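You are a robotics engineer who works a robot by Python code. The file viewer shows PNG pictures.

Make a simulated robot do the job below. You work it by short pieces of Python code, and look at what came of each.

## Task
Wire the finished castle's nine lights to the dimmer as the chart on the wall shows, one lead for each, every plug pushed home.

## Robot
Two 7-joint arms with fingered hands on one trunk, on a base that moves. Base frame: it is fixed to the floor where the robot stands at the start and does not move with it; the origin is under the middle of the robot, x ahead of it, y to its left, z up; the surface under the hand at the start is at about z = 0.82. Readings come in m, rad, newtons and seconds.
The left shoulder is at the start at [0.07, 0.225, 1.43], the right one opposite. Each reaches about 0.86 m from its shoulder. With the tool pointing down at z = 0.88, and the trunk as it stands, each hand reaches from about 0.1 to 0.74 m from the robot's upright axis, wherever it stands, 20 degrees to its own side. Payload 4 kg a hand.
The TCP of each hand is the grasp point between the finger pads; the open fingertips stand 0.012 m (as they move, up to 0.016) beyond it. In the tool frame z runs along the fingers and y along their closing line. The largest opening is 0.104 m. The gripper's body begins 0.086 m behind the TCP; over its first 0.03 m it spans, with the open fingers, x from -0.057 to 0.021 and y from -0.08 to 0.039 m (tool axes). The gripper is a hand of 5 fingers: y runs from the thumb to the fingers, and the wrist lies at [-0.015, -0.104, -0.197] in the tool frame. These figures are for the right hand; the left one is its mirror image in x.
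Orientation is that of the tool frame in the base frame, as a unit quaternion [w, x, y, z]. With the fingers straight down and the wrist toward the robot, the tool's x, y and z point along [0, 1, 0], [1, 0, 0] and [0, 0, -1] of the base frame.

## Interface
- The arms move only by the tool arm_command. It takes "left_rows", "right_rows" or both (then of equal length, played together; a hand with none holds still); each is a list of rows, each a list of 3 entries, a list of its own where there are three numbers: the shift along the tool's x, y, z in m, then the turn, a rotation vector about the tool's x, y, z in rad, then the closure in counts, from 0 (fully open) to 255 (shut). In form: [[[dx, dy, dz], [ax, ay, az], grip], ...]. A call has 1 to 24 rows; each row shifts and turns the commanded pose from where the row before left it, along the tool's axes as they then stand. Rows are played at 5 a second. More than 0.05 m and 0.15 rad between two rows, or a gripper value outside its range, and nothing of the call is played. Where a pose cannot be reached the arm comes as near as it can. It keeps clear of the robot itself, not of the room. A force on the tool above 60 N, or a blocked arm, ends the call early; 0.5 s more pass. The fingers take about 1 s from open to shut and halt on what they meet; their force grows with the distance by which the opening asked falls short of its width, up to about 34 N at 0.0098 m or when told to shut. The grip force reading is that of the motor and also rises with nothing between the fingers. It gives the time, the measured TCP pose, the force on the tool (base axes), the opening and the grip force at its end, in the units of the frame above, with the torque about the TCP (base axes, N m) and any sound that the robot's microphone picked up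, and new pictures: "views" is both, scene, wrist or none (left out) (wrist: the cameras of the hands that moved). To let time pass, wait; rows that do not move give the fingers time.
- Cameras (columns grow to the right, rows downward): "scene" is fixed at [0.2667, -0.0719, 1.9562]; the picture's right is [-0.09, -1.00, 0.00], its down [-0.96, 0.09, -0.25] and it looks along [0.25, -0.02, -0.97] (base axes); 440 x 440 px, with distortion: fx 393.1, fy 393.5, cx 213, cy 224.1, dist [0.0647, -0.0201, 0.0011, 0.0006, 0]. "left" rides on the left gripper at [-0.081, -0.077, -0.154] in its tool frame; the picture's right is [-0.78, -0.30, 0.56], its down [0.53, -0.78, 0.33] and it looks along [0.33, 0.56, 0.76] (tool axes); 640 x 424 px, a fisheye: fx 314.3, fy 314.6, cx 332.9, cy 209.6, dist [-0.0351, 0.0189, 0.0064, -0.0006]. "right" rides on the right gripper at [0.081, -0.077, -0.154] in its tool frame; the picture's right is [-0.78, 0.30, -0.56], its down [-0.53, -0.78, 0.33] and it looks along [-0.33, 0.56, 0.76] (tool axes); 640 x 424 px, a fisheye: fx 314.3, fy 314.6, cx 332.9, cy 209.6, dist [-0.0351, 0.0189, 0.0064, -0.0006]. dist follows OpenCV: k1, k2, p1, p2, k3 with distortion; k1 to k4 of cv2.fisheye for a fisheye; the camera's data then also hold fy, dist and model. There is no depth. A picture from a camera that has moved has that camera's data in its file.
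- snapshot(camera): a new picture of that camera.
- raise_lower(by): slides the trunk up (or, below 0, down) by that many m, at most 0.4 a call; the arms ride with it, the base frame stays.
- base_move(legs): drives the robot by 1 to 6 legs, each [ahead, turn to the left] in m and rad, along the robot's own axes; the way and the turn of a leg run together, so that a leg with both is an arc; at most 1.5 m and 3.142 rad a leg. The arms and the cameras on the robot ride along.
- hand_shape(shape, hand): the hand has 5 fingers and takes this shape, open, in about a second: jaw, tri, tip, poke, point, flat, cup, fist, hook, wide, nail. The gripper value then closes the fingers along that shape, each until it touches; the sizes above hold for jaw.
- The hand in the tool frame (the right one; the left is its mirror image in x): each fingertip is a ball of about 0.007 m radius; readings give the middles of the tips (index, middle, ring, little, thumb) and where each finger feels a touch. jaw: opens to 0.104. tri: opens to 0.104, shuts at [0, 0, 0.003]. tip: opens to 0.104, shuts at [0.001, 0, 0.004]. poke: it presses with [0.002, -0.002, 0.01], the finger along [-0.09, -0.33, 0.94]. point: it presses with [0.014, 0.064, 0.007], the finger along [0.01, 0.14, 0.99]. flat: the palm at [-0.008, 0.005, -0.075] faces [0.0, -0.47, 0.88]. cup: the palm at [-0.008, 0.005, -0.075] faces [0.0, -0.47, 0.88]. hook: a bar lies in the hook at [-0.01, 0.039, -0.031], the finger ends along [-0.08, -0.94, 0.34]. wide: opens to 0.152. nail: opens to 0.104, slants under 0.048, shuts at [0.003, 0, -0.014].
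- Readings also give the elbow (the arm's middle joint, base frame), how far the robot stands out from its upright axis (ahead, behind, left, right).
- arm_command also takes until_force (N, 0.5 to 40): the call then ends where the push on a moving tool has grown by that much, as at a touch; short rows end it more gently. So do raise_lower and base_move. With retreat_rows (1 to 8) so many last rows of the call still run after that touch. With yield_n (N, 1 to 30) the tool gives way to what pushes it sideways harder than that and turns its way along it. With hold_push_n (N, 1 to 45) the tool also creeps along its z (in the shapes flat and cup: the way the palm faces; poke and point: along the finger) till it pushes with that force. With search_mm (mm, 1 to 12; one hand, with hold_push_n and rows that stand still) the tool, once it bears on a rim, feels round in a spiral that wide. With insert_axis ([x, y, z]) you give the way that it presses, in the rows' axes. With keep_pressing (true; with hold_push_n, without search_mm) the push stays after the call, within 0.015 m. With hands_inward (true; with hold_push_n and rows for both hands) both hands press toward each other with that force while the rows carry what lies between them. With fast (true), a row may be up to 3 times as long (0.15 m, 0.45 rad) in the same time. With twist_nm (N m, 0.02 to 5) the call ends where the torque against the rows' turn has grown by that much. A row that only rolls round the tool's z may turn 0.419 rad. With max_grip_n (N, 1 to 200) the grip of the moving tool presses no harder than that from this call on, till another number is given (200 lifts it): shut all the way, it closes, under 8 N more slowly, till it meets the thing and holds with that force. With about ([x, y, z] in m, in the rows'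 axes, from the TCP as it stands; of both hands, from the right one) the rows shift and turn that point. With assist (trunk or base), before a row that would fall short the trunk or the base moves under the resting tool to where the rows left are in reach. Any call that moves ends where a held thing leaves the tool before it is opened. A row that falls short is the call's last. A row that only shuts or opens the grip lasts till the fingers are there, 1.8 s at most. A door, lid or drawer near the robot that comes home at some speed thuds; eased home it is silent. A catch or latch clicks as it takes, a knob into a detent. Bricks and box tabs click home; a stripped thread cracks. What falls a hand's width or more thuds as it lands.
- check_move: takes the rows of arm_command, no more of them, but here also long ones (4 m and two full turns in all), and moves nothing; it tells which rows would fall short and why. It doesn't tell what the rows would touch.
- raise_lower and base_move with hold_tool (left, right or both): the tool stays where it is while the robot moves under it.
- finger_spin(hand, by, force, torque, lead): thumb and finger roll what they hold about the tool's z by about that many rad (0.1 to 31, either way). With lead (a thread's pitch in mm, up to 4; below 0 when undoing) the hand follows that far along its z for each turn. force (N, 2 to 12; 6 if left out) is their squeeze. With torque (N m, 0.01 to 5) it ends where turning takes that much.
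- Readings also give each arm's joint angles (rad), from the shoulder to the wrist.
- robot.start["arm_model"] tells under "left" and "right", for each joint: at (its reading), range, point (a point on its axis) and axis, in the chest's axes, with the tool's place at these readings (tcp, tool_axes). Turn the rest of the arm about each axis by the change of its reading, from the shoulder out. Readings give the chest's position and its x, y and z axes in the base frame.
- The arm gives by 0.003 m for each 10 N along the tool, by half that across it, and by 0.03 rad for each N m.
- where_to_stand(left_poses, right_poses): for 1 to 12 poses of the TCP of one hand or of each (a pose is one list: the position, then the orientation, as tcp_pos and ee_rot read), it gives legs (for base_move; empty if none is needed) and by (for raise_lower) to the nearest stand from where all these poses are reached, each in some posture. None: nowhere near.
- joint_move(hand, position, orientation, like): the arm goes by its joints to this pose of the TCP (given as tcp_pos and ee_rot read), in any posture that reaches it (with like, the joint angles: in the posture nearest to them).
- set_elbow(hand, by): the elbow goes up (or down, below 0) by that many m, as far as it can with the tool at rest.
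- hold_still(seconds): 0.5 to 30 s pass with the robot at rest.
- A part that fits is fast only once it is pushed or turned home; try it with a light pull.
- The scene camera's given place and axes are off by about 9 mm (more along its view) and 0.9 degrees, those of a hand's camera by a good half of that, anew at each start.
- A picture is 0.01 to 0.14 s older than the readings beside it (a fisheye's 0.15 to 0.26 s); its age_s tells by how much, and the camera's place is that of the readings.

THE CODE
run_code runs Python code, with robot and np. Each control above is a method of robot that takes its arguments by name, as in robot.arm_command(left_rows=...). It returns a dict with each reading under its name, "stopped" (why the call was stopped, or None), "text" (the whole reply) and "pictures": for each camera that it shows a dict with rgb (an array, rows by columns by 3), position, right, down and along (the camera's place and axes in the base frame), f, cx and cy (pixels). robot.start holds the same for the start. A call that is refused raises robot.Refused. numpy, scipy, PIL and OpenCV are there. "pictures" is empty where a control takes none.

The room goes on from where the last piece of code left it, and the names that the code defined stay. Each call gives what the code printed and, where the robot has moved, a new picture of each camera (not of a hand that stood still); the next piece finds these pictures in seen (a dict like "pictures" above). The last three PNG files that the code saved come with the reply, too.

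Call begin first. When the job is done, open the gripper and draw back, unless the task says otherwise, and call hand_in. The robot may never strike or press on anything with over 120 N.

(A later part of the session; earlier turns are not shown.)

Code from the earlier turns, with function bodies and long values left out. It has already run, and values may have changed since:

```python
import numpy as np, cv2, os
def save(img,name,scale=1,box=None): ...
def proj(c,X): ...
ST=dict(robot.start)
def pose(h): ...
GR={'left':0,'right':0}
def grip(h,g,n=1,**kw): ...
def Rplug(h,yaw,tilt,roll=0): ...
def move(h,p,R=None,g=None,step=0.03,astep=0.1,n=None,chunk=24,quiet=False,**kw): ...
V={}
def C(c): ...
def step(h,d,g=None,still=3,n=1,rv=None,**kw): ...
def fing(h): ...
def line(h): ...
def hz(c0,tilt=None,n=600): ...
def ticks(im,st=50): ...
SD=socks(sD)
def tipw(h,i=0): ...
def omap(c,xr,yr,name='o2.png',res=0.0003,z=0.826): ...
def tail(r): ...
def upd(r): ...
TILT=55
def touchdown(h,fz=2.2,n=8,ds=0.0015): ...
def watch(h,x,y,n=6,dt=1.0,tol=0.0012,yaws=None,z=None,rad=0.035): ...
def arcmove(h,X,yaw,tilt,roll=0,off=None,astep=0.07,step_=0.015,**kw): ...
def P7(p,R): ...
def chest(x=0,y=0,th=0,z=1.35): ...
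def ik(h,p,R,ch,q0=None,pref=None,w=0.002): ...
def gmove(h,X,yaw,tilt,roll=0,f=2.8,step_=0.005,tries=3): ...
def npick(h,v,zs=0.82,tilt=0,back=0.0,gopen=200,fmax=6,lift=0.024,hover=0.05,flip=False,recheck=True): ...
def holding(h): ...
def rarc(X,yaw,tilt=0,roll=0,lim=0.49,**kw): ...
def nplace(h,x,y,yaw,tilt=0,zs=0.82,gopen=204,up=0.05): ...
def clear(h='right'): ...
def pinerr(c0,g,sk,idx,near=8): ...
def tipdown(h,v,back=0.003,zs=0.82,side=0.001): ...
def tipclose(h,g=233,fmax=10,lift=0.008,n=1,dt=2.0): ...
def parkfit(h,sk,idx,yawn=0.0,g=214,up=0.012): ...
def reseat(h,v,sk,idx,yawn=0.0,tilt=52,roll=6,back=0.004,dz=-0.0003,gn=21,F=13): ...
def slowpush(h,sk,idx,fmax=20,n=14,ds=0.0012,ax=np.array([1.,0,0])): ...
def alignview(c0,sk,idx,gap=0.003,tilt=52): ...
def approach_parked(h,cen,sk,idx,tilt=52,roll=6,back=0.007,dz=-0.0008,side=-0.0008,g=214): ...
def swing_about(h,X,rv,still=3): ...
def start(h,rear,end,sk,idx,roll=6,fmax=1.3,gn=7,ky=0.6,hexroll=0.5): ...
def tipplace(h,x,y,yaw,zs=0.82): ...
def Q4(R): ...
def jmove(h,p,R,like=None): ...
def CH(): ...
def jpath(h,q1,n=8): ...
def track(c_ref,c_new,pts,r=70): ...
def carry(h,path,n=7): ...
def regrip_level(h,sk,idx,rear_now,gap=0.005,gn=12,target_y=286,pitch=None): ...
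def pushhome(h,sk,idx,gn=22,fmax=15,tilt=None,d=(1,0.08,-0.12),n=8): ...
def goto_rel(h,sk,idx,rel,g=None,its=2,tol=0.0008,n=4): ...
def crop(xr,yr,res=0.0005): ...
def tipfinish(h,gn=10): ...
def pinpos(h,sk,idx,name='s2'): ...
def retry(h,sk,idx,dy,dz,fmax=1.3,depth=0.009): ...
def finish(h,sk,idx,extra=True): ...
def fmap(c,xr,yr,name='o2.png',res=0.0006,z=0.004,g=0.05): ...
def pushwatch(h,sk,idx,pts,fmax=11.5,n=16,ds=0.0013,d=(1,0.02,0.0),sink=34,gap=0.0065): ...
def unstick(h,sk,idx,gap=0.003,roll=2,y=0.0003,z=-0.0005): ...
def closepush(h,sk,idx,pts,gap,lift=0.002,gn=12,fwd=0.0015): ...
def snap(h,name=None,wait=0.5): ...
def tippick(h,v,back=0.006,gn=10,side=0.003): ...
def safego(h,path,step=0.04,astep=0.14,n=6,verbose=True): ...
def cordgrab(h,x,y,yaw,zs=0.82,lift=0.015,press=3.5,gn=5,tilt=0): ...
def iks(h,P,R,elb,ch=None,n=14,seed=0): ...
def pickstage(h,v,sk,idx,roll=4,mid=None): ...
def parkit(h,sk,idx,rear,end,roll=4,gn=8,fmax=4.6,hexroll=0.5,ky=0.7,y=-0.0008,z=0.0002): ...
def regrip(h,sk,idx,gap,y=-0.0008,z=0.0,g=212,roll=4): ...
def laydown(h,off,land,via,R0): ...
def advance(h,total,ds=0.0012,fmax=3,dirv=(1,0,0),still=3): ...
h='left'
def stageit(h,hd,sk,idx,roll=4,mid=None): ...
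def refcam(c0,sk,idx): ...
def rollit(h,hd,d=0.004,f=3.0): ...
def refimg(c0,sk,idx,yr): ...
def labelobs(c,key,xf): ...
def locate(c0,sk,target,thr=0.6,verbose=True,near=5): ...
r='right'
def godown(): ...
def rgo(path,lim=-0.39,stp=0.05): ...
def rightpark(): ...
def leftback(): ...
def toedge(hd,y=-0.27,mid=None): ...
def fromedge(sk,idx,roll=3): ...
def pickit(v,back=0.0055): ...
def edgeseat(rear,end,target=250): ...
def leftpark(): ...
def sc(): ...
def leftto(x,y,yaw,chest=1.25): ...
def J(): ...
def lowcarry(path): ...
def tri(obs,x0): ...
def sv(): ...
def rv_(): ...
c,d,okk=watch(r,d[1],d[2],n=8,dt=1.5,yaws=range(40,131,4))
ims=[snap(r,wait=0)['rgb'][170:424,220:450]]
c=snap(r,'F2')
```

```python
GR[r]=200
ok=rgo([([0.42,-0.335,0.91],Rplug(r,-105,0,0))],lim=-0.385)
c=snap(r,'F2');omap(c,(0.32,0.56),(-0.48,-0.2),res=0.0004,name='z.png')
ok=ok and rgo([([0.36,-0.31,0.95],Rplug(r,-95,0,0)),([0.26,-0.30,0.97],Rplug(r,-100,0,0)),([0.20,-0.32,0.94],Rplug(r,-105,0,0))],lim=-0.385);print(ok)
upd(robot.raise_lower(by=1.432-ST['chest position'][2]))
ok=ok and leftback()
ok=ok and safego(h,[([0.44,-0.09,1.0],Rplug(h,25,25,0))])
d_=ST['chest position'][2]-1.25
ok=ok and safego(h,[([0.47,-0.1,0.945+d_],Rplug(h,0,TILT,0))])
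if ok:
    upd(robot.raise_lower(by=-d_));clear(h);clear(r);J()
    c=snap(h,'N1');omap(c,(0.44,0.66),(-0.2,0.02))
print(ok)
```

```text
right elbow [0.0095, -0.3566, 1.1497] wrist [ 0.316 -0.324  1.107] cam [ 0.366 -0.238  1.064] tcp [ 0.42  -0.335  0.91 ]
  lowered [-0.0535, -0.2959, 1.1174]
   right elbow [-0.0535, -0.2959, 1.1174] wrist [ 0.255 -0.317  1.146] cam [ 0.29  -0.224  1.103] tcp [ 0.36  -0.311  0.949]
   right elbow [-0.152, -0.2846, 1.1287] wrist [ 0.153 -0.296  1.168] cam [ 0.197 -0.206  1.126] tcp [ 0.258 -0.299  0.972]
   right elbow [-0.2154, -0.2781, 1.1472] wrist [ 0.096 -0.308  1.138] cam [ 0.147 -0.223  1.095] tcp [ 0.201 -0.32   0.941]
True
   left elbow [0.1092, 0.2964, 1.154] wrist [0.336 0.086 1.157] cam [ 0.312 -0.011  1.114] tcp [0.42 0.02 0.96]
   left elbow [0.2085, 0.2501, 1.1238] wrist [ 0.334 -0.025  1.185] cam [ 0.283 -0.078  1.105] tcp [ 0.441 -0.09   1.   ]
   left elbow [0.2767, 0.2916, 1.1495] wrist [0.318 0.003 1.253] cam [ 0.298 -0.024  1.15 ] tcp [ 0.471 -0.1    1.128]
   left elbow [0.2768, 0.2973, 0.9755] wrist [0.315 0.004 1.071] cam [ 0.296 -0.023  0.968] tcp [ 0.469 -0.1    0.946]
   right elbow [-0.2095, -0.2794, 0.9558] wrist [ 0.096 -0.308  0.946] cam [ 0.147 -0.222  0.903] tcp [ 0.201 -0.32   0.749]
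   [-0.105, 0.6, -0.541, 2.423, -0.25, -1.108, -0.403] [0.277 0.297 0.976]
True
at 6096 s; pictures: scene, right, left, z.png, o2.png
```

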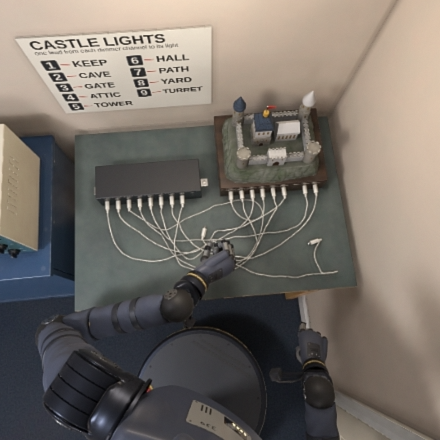

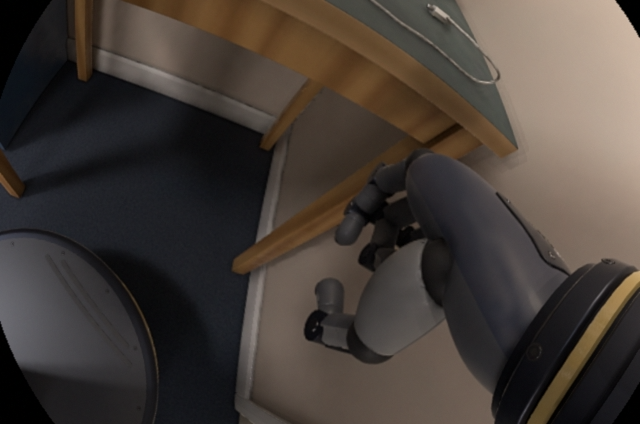

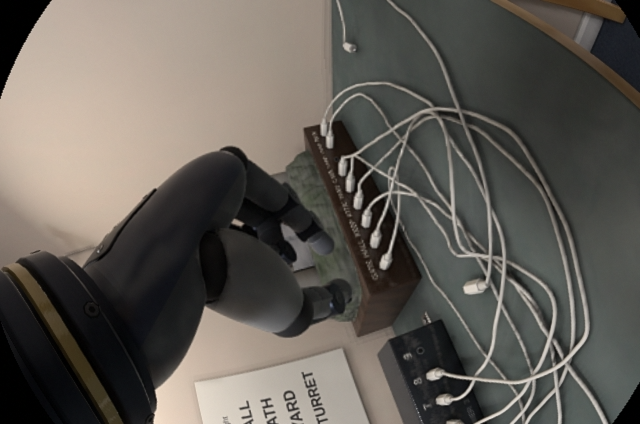

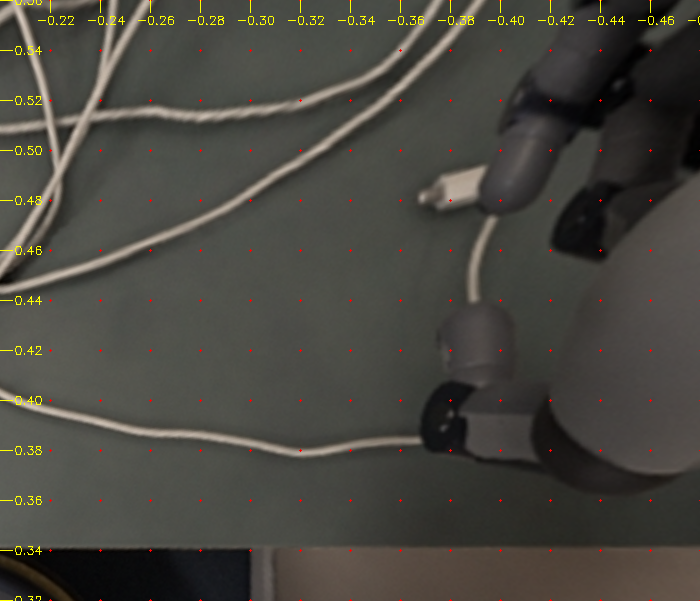

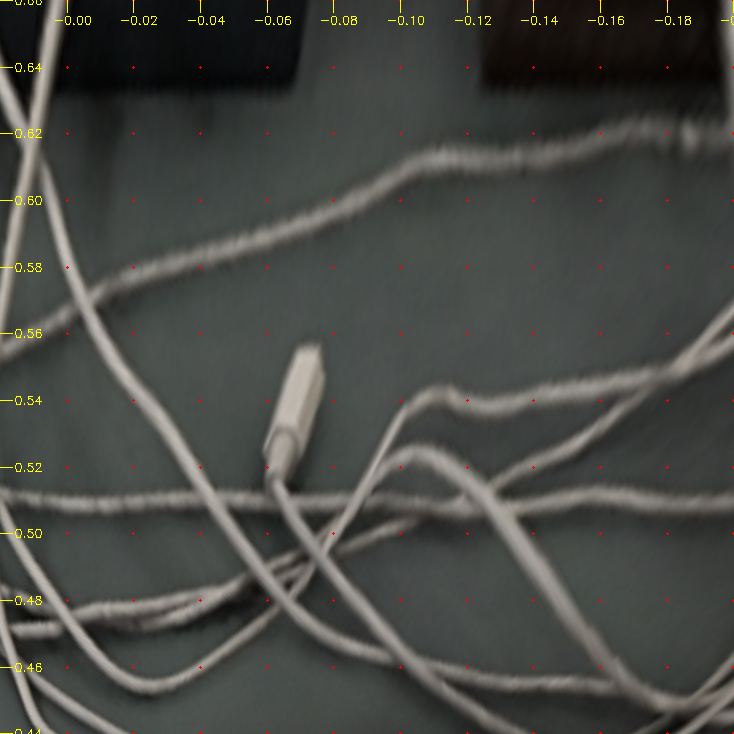

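```python
print(safego(h,[([0.518,-0.07,0.885],Rplug(h,-10,TILT,0))]))
c,d,ok=watch(h,0.54,-0.07,n=4,yaws=range(-45,16,3));print(d,ok);omap(c,(0.46,0.62),(-0.16,0.0))
if ok:
    v=np.array([d[1]-0.007,d[2],0.8265,np.radians(d[3]),0,0]);print(pickit(v))
```

```text
left elbow [0.3111, 0.3588, 1.0338] wrist [0.387 0.058 1.011] cam [0.363 0.036 0.908] tcp [ 0.519 -0.07   0.885]
True
  t 6101 match 0.86 0.5480 -0.0745 -21
  t 6103 match 0.87 0.5475 -0.0730 -21
  t 6104 match 0.86 0.5470 -0.0720 -18
(0.8591036200523376, np.float64(0.547), np.float64(-0.07200000000000001), -18) True
plug [ 0.5384 -0.0699  0.8265] [-13.5   0.   28.6] n [30] med 0.71
  p [ 0.5309 -0.0668  0.8313] F [0.06, 0.03, 0.16] T [-0.01, 0.04, 0.02] w 0.0205 gf 0.1 
  p [ 0.5309 -0.0667  0.8313] F [-0.15, -0.44, -0.19] T [0.01, 0.01, 0.03] w 0.0205 gf 0.0 
  p [ 0.5302 -0.066   0.8299] F [-0.07, 0.12, 1.69] T [0.01, -0.03, 0.02] w 0.0206 gf 0.0 
  tips [ 0.529  -0.0839  0.8279] [ 0.537 -0.049  0.828] [[-0.0028, 0.0194, 0.0129], None, None, None, [-0.0026, -0.0207, 0.0119]]
True [ 0.5384 -0.0699  0.8265 -0.2352  0.      0.5   ]
  p [ 0.5304 -0.0663  0.8307] F [-0.98, -0.04, 3.34] T [-0.03, -0.03, 0.0] w 0.0096 gf 10.4 
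  p [ 0.5316 -0.0661  0.8382] F [-0.09, 0.32, 0.19] T [-0.03, -0.01, -0.01] w 0.0089 gf 4.2 
  w 0.0089 gf 4.2 idx [-0.001, 0.0093, 0.0038] th [0.0002, -0.0121, 0.0033] touch [[-0.0017, 0.0046, 0.0033], None, None, None, [-0.0011, -0.0059, 0.0031]] F [-0.09, 0.32, 0.19]
True
at 6118 s; pictures: scene, left, f.png, z.png, n.png
```

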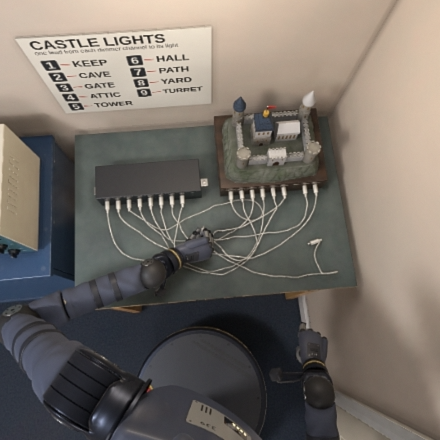

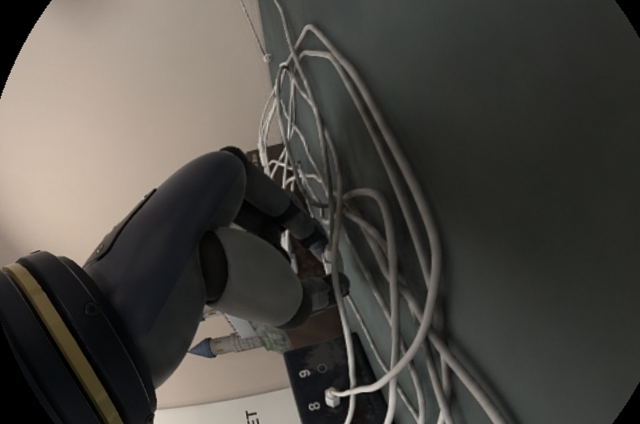

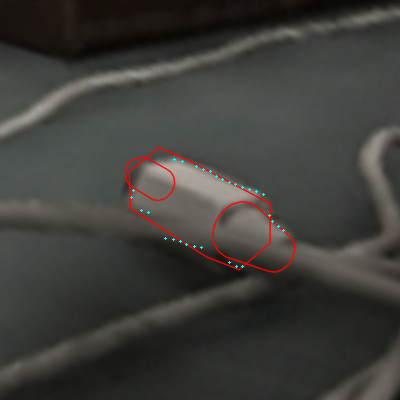

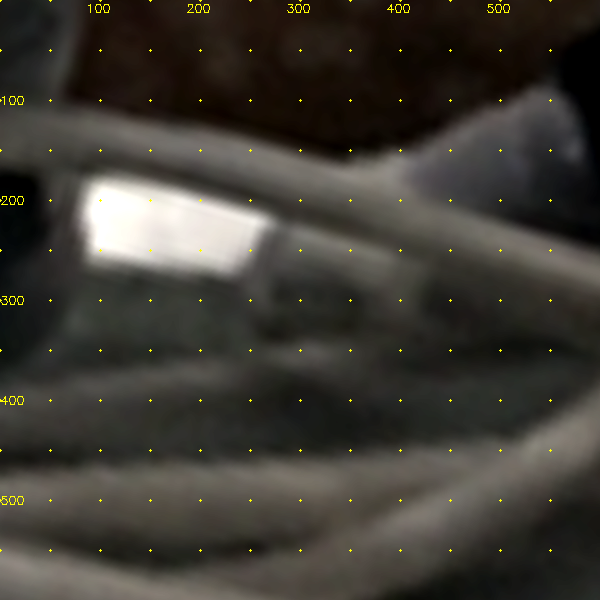

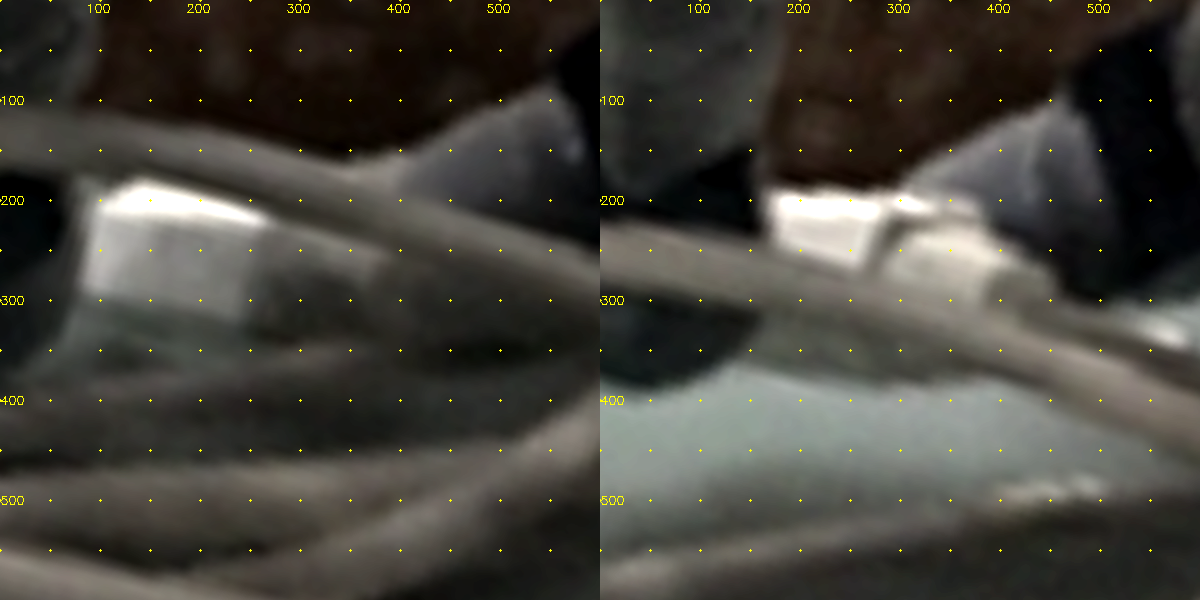

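```python
grip(h,255,3,max_grip_n=10);fing(h)
p=pose(h)[0]
ok=carry(h,[(p+[0.005,0.0,0.035],Rplug(h,-10,53,3)),(SD[8]+[-0.058,0,0.012],Rplug(h,0,TILT,4))],n=7);print(ok);clear(h)
grip(h,255,3);c=snap(h,'held',wait=0.5);save(ticks(hz(c)[0]),'z.png');fing(h)
```

```text
w 0.0089 gf 4.2 idx [-0.001, 0.0093, 0.0038] th [0.0002, -0.0121, 0.0033] touch [[-0.0013, 0.0053, 0.004], None, None, None, [-0.001, -0.0061, 0.0032]] F [0.01, -0.15, -0.09]
  w 0.0083 gf 4.3 idx [-0.0009, 0.0116, 0.0042] th [0.0001, -0.0117, 0.0022] touch [[-0.002, 0.0051, 0.0052], None, None, None, [-0.0009, -0.0054, 0.0035]] F [-0.27, 0.17, 0.19]
[-0.094, 0.833, -0.414, 2.08, -0.049, -0.726, -0.339]
True
   left elbow [0.3218, 0.3406, 1.0245] wrist [0.43  0.051 1.004] cam [0.41  0.03  0.899] tcp [ 0.584 -0.044  0.872]
  w 0.0083 gf 5.2 idx [-0.0009, 0.0116, 0.0042] th [0.0001, -0.0117, 0.0022] touch [[-0.0016, 0.0064, 0.0052], None, None, None, [-0.0005, -0.0061, 0.0034]] F [0.1, -0.35, 0.0]
at 6123 s; pictures: scene, left, z.png
```

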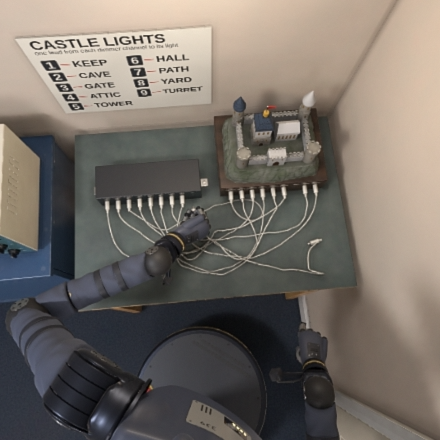

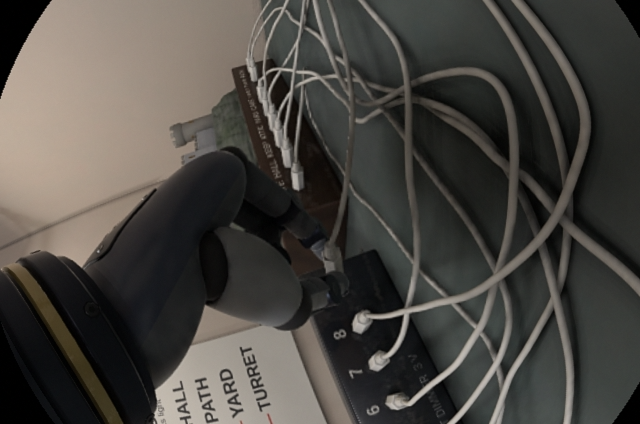

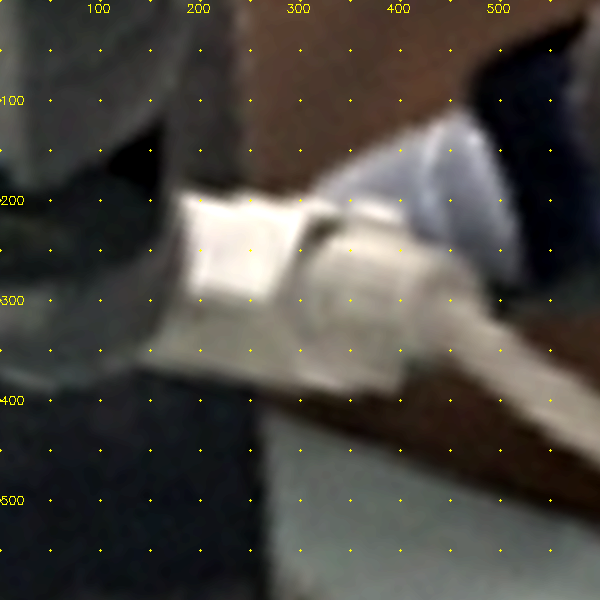

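```python
R=Rplug(h,0,TILT,0)
move(h,[0.548,-0.072,0.855],R,step=0.012,quiet=True)
move(h,[0.548,-0.072,0.828],R,step=0.003,until_force=2.5,quiet=True);step(h,[0,0,0],still=2);line(h)
grip(h,208,2);upd(robot.hold_still(seconds=0.6));line(h)
step(h,[0.0,0,0],still=2)
if np.linalg.norm(ST[h+'_mean force'])<1.6: touchdown(h,1.8,n=5,ds=0.0007)
c=snap(h,'pre',wait=0.5);save(ticks(hz(c)[0]),'z.png');print(tipw(h,0),tipw(h,4))
```

```text
p [ 0.5475 -0.0718  0.8311] F [0.17, -0.17, 0.38] T [0.0, -0.03, 0.0] w 0.0079 gf 3.9 
  p [ 0.5476 -0.0718  0.831 ] F [0.25, 0.21, 0.15] T [-0.01, -0.02, -0.02] w 0.0211 gf 0.0 
  p [ 0.5475 -0.0718  0.831 ] F [0.15, -0.03, -0.19] T [0.01, 0.0, -0.01] w 0.0211 gf 0.0 
  p [ 0.5483 -0.0731  0.8302] F [0.23, -0.28, 0.78] T [-0.01, -0.03, 0.0] w 0.0183 gf 0.8 
  p [ 0.5484 -0.0731  0.8299] F [-0.22, 0.35, 2.89] T [0.0, 0.02, 0.02] w 0.0156 gf 0.1 
  tips [ 0.5511 -0.0883  0.8275] [ 0.5509 -0.058   0.8287] [[-0.0032, 0.0167, 0.0126], None, None, None, [-0.0037, -0.019, 0.0112]]
[ 0.551  -0.0883  0.8275] [ 0.5508 -0.058   0.8287]
at 6134 s; pictures: scene, left, z.png
```

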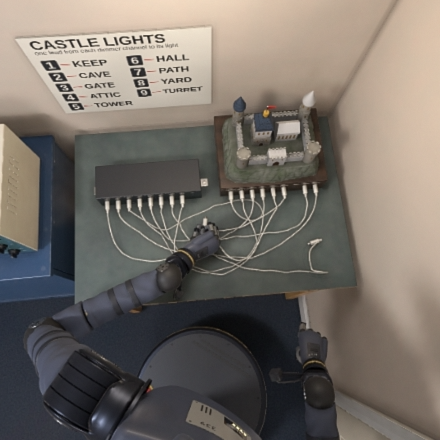

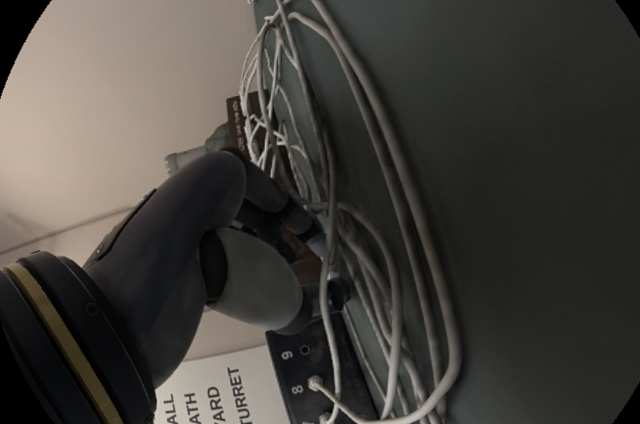

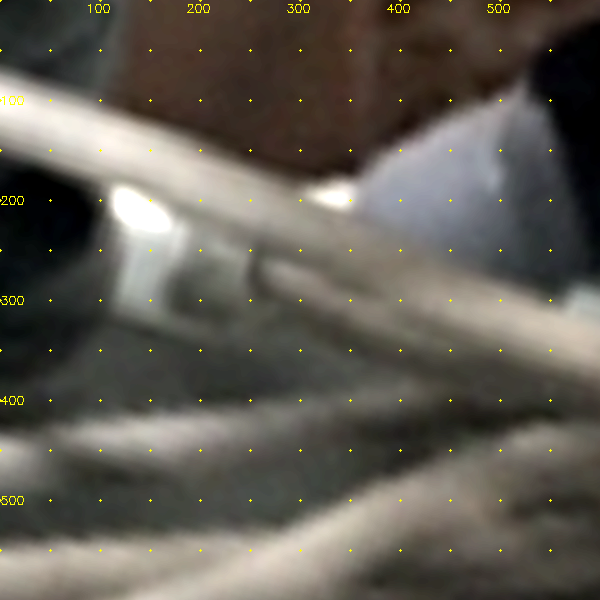

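```python
step(h,[0,0,0.004],g=206,n=2,still=2)
move(h,[0.535,-0.072,0.88],Rplug(h,0,TILT,0),step=0.01,quiet=True)
c,d,ok=watch(h,0.565,-0.072,n=5,yaws=range(-45,46,3));print(d,ok);omap(c,(0.48,0.64),(-0.16,0.0))
if ok:
    v=np.array([d[1]-0.007,d[2],0.8265,np.radians(d[3]),0,0]);print(pickit(v))
```

```text
t 6137 match 0.82 0.5770 -0.0770 -9
  t 6138 match 0.82 0.5775 -0.0770 -9
(0.8210034966468811, np.float64(0.5774999999999999), np.float64(-0.077), -9) True
plug [ 0.5662 -0.0764  0.8265] [-6.7  0.  28.6] n [37] med 0.4
  p [ 0.5576 -0.0723  0.8309] F [0.08, -0.22, 0.03] T [0.02, 0.0, -0.01] w 0.0196 gf 0.0 
  p [ 0.5565 -0.0728  0.8307] F [-0.09, 0.18, -0.34] T [-0.03, -0.02, -0.03] w 0.0196 gf 0.0 
  p [ 0.5564 -0.0728  0.8304] F [0.07, 0.48, 1.46] T [-0.02, -0.01, -0.04] w 0.0199 gf 0.0 
  tips [ 0.558  -0.0898  0.8281] [ 0.5614 -0.0561  0.8292] [[-0.0028, 0.0183, 0.012], None, None, None, [-0.0028, -0.0216, 0.0124]]
True [ 0.5662 -0.0764  0.8265 -0.1177  0.      0.5   ]
  p [ 0.5564 -0.0729  0.8303] F [0.64, -0.06, 2.94] T [0.0, -0.05, -0.02] w 0.0212 gf 0.2 
  tips [ 0.558  -0.0899  0.828 ] [ 0.5614 -0.0562  0.8291] [[-0.0025, 0.0192, 0.012], None, None, None, [-0.0038, -0.0215, 0.0126]]
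  p [ 0.5569 -0.0728  0.8286] F [0.08, -0.31, 3.41] T [-0.03, -0.01, 0.0] w 0.0123 gf 10.4 
  p [ 0.5581 -0.0721  0.8373] F [-0.05, 0.29, -0.1] T [-0.01, -0.01, -0.01] w 0.0117 gf 4.7 
  w 0.0117 gf 4.7 idx [-0.0001, 0.0115, 0.0047] th [0.0001, -0.0115, 0.0027] touch [[-0.001, 0.0064, 0.0026], None, None, None, [0.0001, -0.0058, 0.0018]] F [-0.05, 0.29, -0.1]
True
at 6148 s; pictures: scene, left, f.png, z.png, n.png
```

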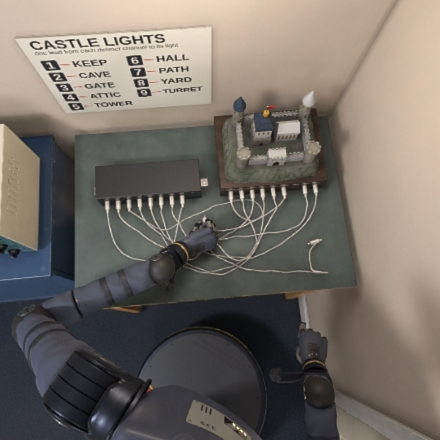

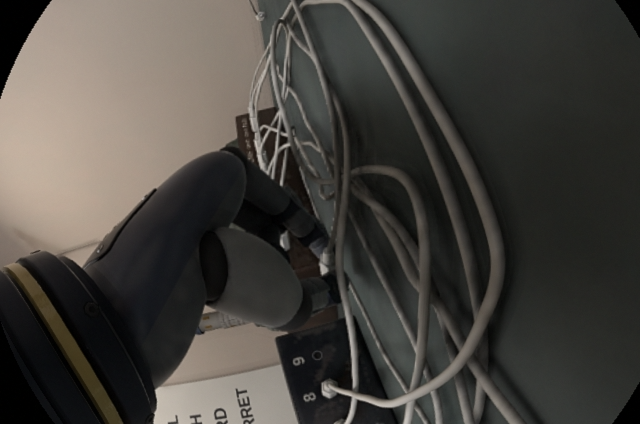

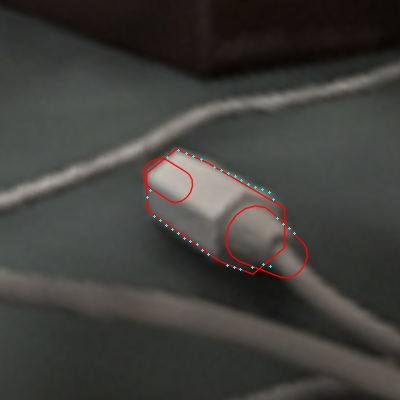

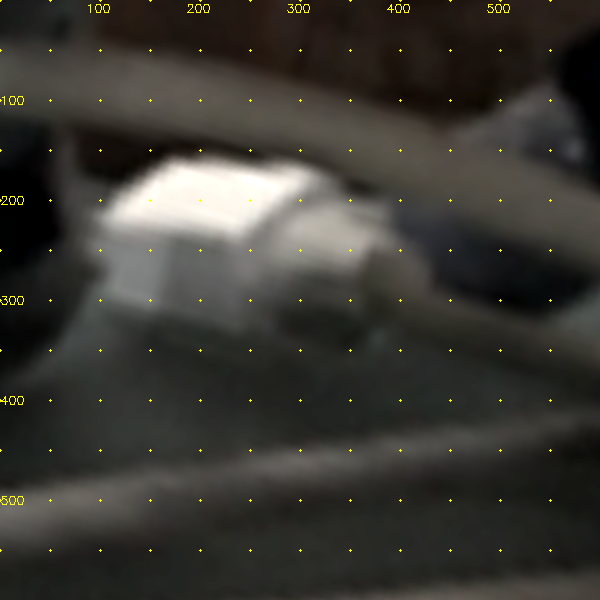

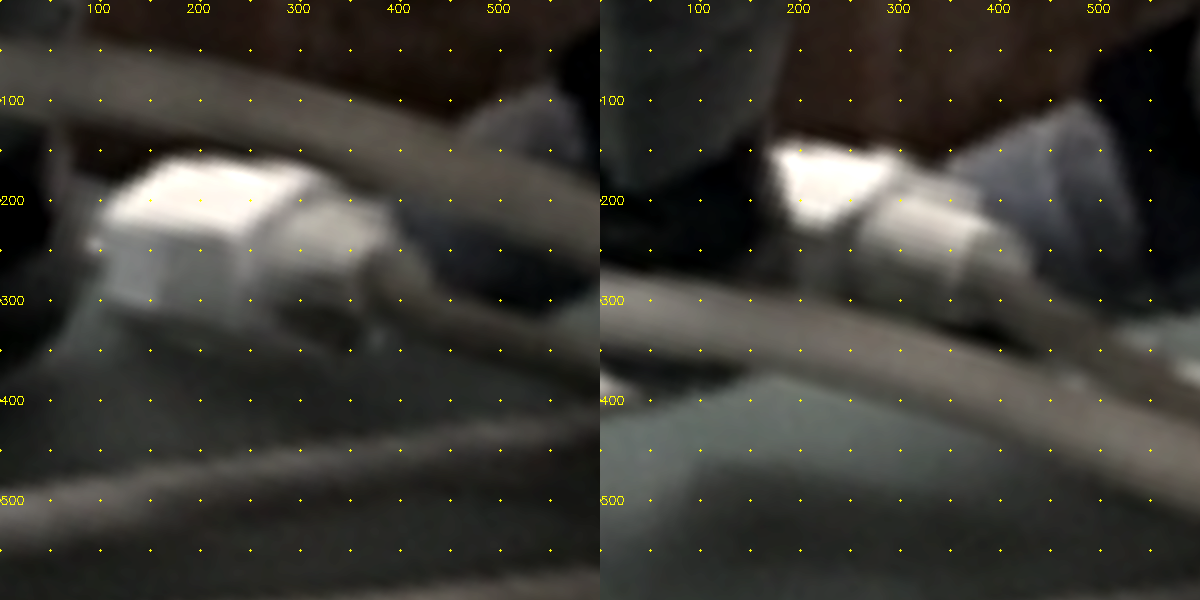

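```python
p=pose(h)[0]
ok=carry(h,[(p+[0.003,0.0,0.03],Rplug(h,-5,53,3)),(SD[8]+[-0.058,0,0.012],Rplug(h,0,TILT,4))],n=7);print(ok);clear(h)
grip(h,255,3,max_grip_n=11);c=snap(h,'held',wait=0.5);save(ticks(hz(c)[0]),'z.png');fing(h)
```

```text
w 0.0117 gf 4.6 idx [-0.0001, 0.0115, 0.0047] th [0.0001, -0.0115, 0.0027] touch [[-0.0003, 0.0052, 0.0032], None, None, None, [0.0001, -0.0066, 0.0017]] F [-0.09, -0.27, -0.19]
[-0.096, 0.836, -0.415, 2.086, -0.054, -0.728, -0.339]
True
   left elbow [0.3206, 0.3448, 1.0205] wrist [0.428 0.05  1.006] cam [0.409 0.03  0.901] tcp [ 0.582 -0.045  0.874]
  w 0.0117 gf 5.0 idx [-0.0001, 0.0115, 0.0047] th [0.0001, -0.0115, 0.0027] touch [[-0.0014, 0.0057, 0.002], None, None, None, [-0.0001, -0.0061, 0.002]] F [0.18, -0.2, 0.18]
at 6152 s; pictures: scene, left, z.png
```

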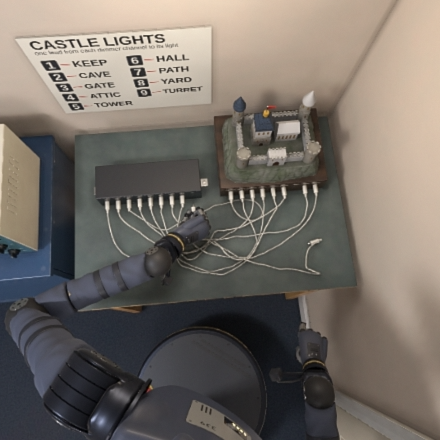

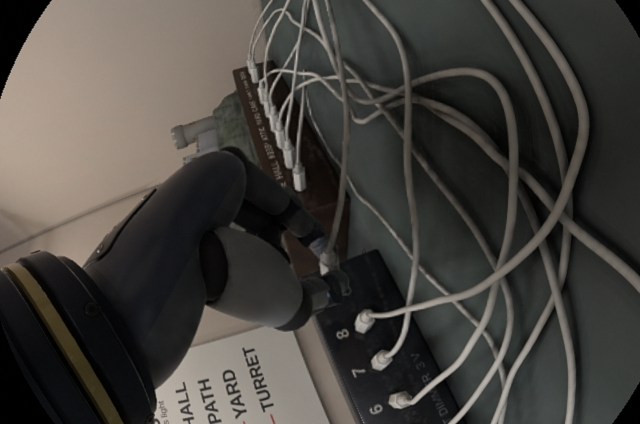

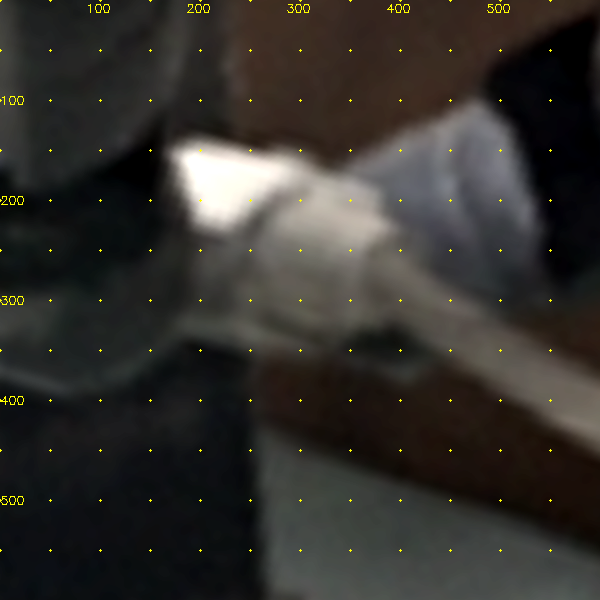

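```python
rear,end=(310,252),(392,266);sk,idx=SD,8
res=start(h,rear,end,sk,idx,roll=4,gn=11,hexroll=0.5,ky=0.7);print(res);line(h)
```

```text
  track [(0, 12, 0.96), (5, 13, 0.97)]
centre [ 6.4  0.6 -0.9] yaw,pitch [ 2.5 -1.1] pin [27.6  1.6 -1.3] axis above tips 2.1, centre ahead of tips 5.2
  track [(2, -12, 0.96), (1, -12, 0.98)]
centre [ 6.6  0.3 -0.2] yaw,pitch [ 2.2 -0.9] pin [27.8  1.1 -0.5] axis above tips 2.6, centre ahead of tips 5.1
  err mm [ 2.  -0.4  0. ]
  p [ 0.6122 -0.0448  0.8608] F [-0.13, 0.17, -0.02] T [-0.06, 0.01, -0.04] w 0.0115 gf 5.0 
  p [ 0.6139 -0.0462  0.8629] F [-0.07, 0.1, 0.09] T [0.02, -0.02, 0.02] w 0.0115 gf 4.9 
  p [ 0.6141 -0.0449  0.8612] F [-0.01, 0.02, -0.15] T [-0.01, -0.01, 0.03] w 0.0108 gf 4.7 
  p [ 0.6152 -0.0458  0.8614] F [-0.21, 0.13, 0.16] T [0.01, -0.02, 0.0] w 0.0108 gf 4.8 
  p [ 0.6157 -0.0444  0.8614] F [-1.28, 0.04, 0.19] T [-0.01, -0.03, -0.01] w 0.0107 gf 4.7 
  p [ 0.6162 -0.0454  0.8614] F [-2.41, -0.05, -0.1] T [0.01, -0.03, -0.03] w 0.01 gf 10.8 
force pin past first touch (mm) [ 6.1 -0.7  0.4]
  ideal rear,end [[281.0, 262.0], [363.0, 277.0]] TCP-socket [-21.7  -2.1   0.4]
force
  p [ 0.6162 -0.0454  0.8614] F [-2.41, -0.05, -0.1] T [0.01, -0.03, -0.03] w 0.01 gf 10.8
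at 6161 s; pictures: scene, left, f.png, z.png
```

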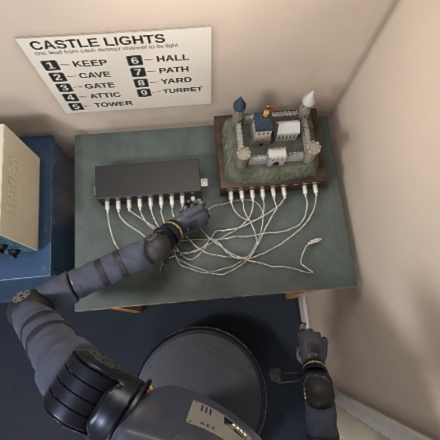

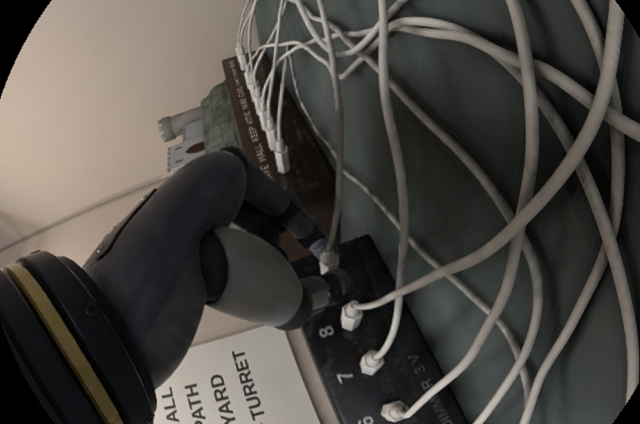

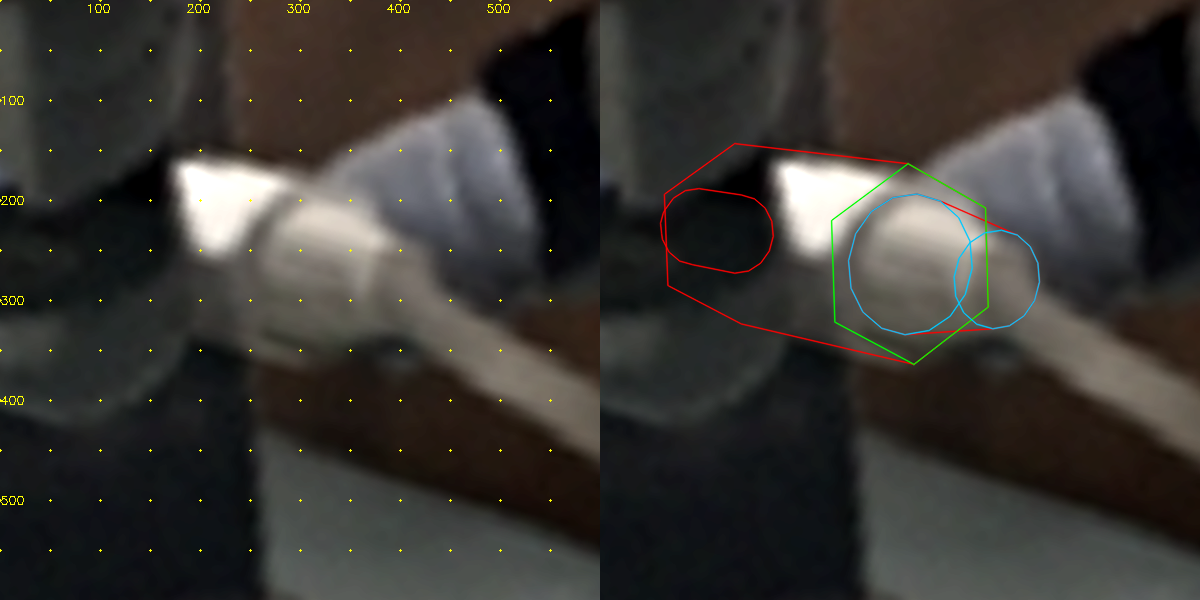

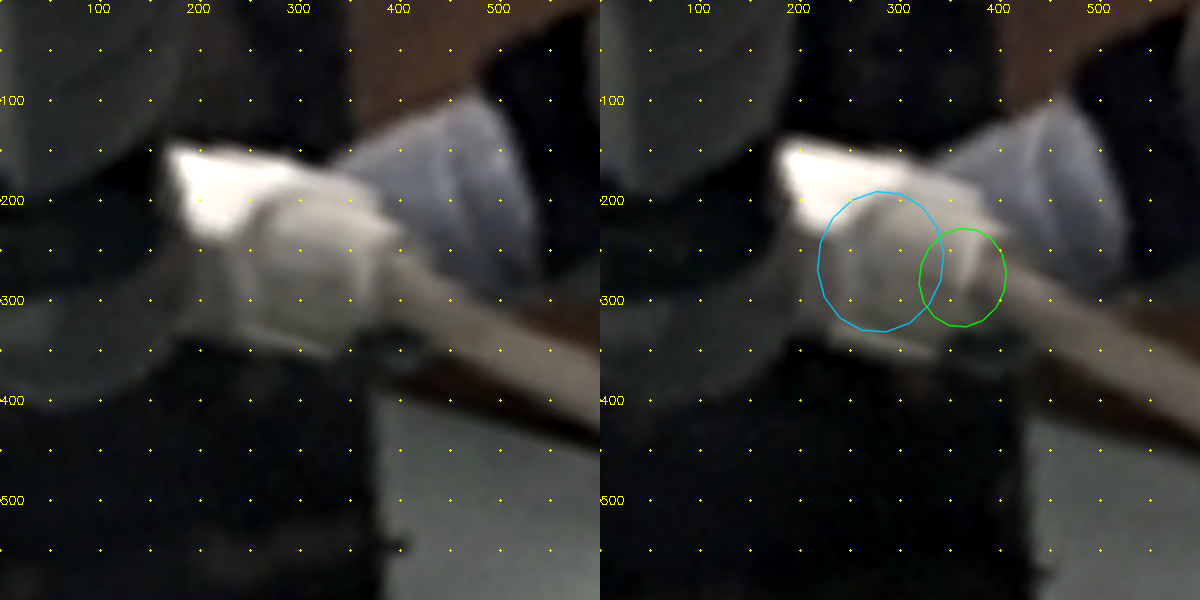

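```python
step(h,[0,0.0009,0.0],still=2);line(h)
ok=pushwatch(h,sk,idx,[(314,258),(396,270)],fmax=11.5,sink=28,d=(1,0.04,-0.02))
if ok: finish(h,sk,idx)
```

```text
p [ 0.618  -0.0455  0.862 ] F [-1.57, -0.02, -0.04] T [0.01, -0.03, 0.03] w 0.0099 gf 4.2 
  ideal rear,end [[323.0, 270.0], [408.0, 286.0]] TCP-socket [-21.5  -1.2   0.7]
  p [ 0.6176 -0.045   0.8607] F [-2.78, 0.25, -0.04] T [-0.01, 0.01, -0.03] w 0.0097 gf 10.6 
  track [(16, -1, 0.96), (22, -4, 0.9)]
  p [ 0.6187 -0.0447  0.8612] F [-3.64, 0.27, -0.5] T [-0.05, -0.01, 0.02] w 0.0104 gf 10.9 
  track [(20, -4, 0.96), (22, -6, 0.93)]
  p [ 0.6191 -0.045   0.8619] F [-4.43, 0.1, -0.21] T [0.0, 0.02, 0.01] w 0.0104 gf 10.7 
  track [(20, -5, 0.96), (27, -5, 0.89)]
  p [ 0.6196 -0.0451  0.8612] F [-5.82, 0.24, -0.03] T [0.0, 0.03, -0.01] w 0.0105 gf 10.4 
  track [(27, 6, 0.96), (30, 1, 0.94)]
  p [ 0.62   -0.0452  0.8613] F [-6.46, -0.21, -0.11] T [0.0, -0.01, -0.02] w 0.0108 gf 11.1 
  track [(27, -8, 0.97), (29, -13, 0.95)]
  p [ 0.6223 -0.0457  0.8607] F [-8.26, 0.03, -0.04] T [-0.02, 0.02, -0.01] w 0.0109 gf 11.1 
  track [(28, 0, 0.95), (31, -1, 0.92)]
  p [ 0.6226 -0.0459  0.8609] F [-9.06, 0.92, -0.12] T [-0.05, 0.01, 0.02] w 0.0113 gf 10.9 
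  track [(31, -4, 0.96), (35, -6, 0.9)]
!! heard: snap
  p [ 0.6259 -0.0461  0.8608] F [-6.87, -0.59, 0.02] T [0.01, 0.02, 0.0] w 0.0109 gf 10.7 
  ideal rear,end [[329.0, 252.0], [415.0, 268.0]] TCP-socket [-14.4  -1.1  -0.5]
snap True
  p [ 0.6262 -0.0459  0.8609] F [-7.92, -0.14, -0.3] T [0.0, 0.01, -0.02] w 0.0102 gf 10.9 
  p [ 0.6241 -0.0446  0.8614] F [0.62, -0.86, -0.48] T [0.0, -0.01, 0.06] w 0.01 gf 5.0 
  p [ 0.6229 -0.0448  0.86  ] F [2.64, -0.86, 0.18] T [0.0, 0.01, -0.01] w 0.0106 gf 10.7 
  p [ 0.6231 -0.0449  0.8623] F [-0.11, -0.51, 0.05] T [0.01, 0.03, -0.06] w 0.0163 gf 0.0 
left t=6176.6 p [ 0.6198 -0.0431  0.8905] F [-0.4 -0.2  0.9] w 0.0165 gf 0.1 elb [0.3454 0.3419 1.0453] out [0.555, 0.27, 0.563, 0.424] stop None
pull 2.64
at 6178 s; pictures: scene, left, n.png, z.png
```

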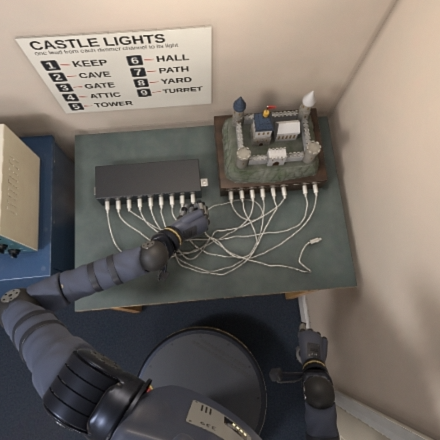

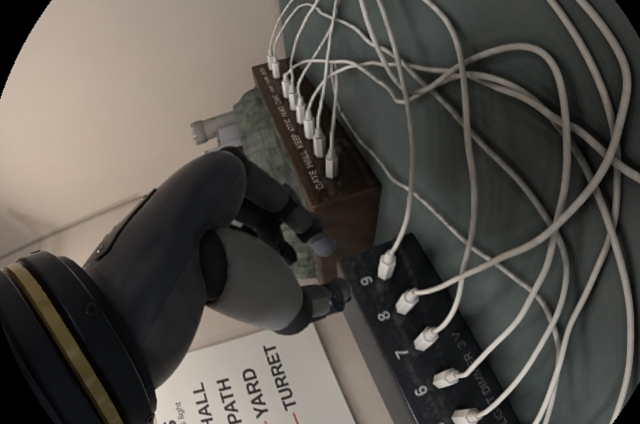

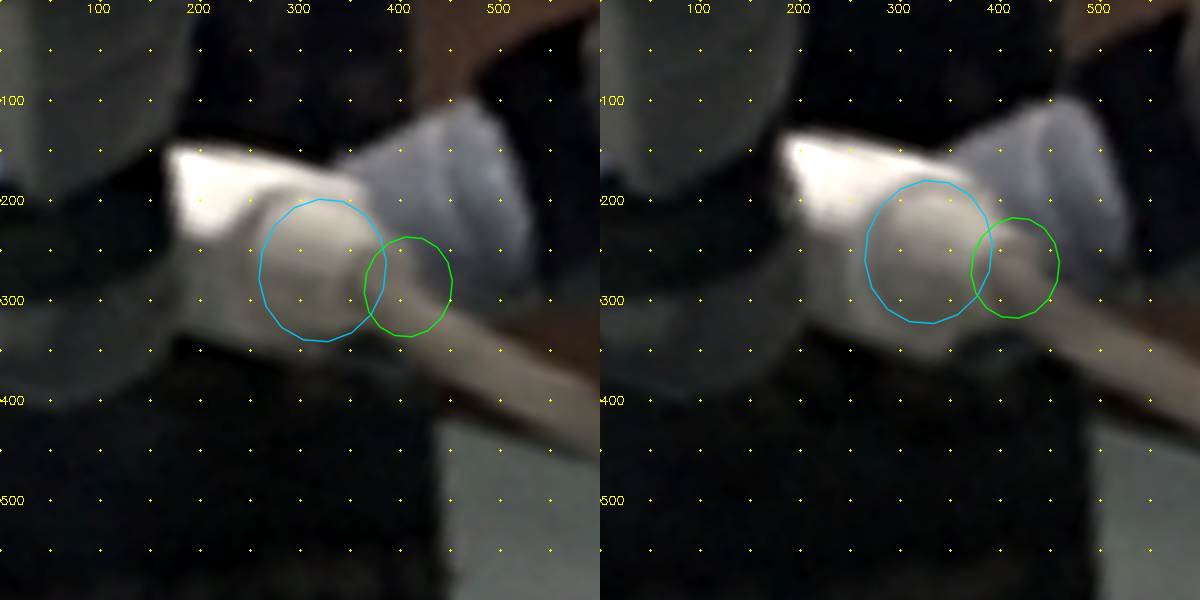

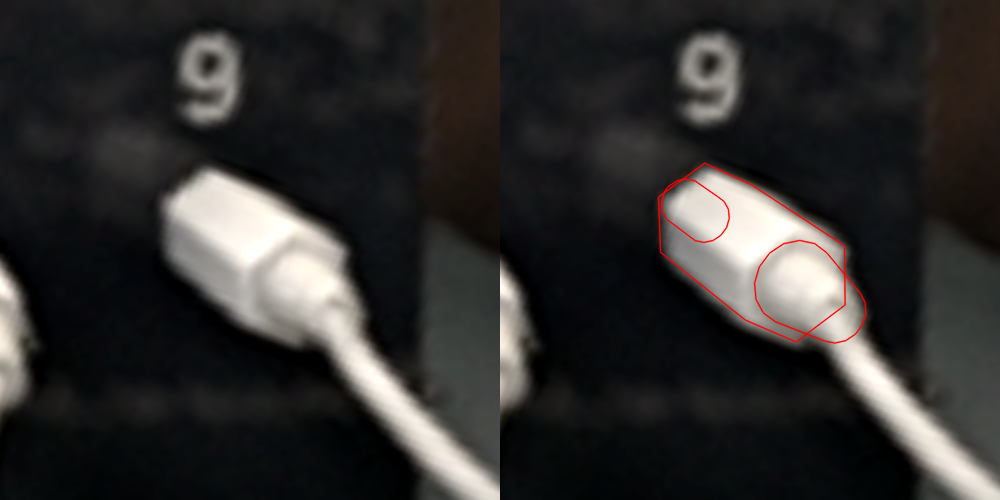

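```python
print(safego(h,[([0.55,-0.12,0.93],Rplug(h,0,TILT,0)),([0.49,-0.27,0.92],Rplug(h,-10,TILT,0)),([0.47,-0.37,0.89],Rplug(h,-25,TILT,0))]));J()
c=snap(h,'N1');omap(c,(0.36,0.58),(-0.48,-0.26))
cs=snap('scene',wait=0);save(cv2.resize(cs['rgb'][180:320,180:360],(900,700),interpolation=cv2.INTER_CUBIC),'n.png')
```

```text
left elbow [0.337, 0.2782, 0.9893] wrist [ 0.398 -0.018  1.056] cam [ 0.378 -0.045  0.952] tcp [ 0.55  -0.122  0.93 ]
   left elbow [0.3346, 0.1568, 0.9558] wrist [ 0.357 -0.141  1.045] cam [ 0.333 -0.164  0.942] tcp [ 0.49  -0.269  0.92 ]
   left elbow [0.3575, 0.0982, 0.9765] wrist [ 0.376 -0.212  1.016] cam [ 0.347 -0.228  0.913] tcp [ 0.471 -0.37   0.89 ]
True
   [0.51, 0.232, -0.92, 1.641, 0.068, -0.761, -0.635] [0.358 0.098 0.976]
at 6182 s; pictures: scene, left, o2.png, n.png
```

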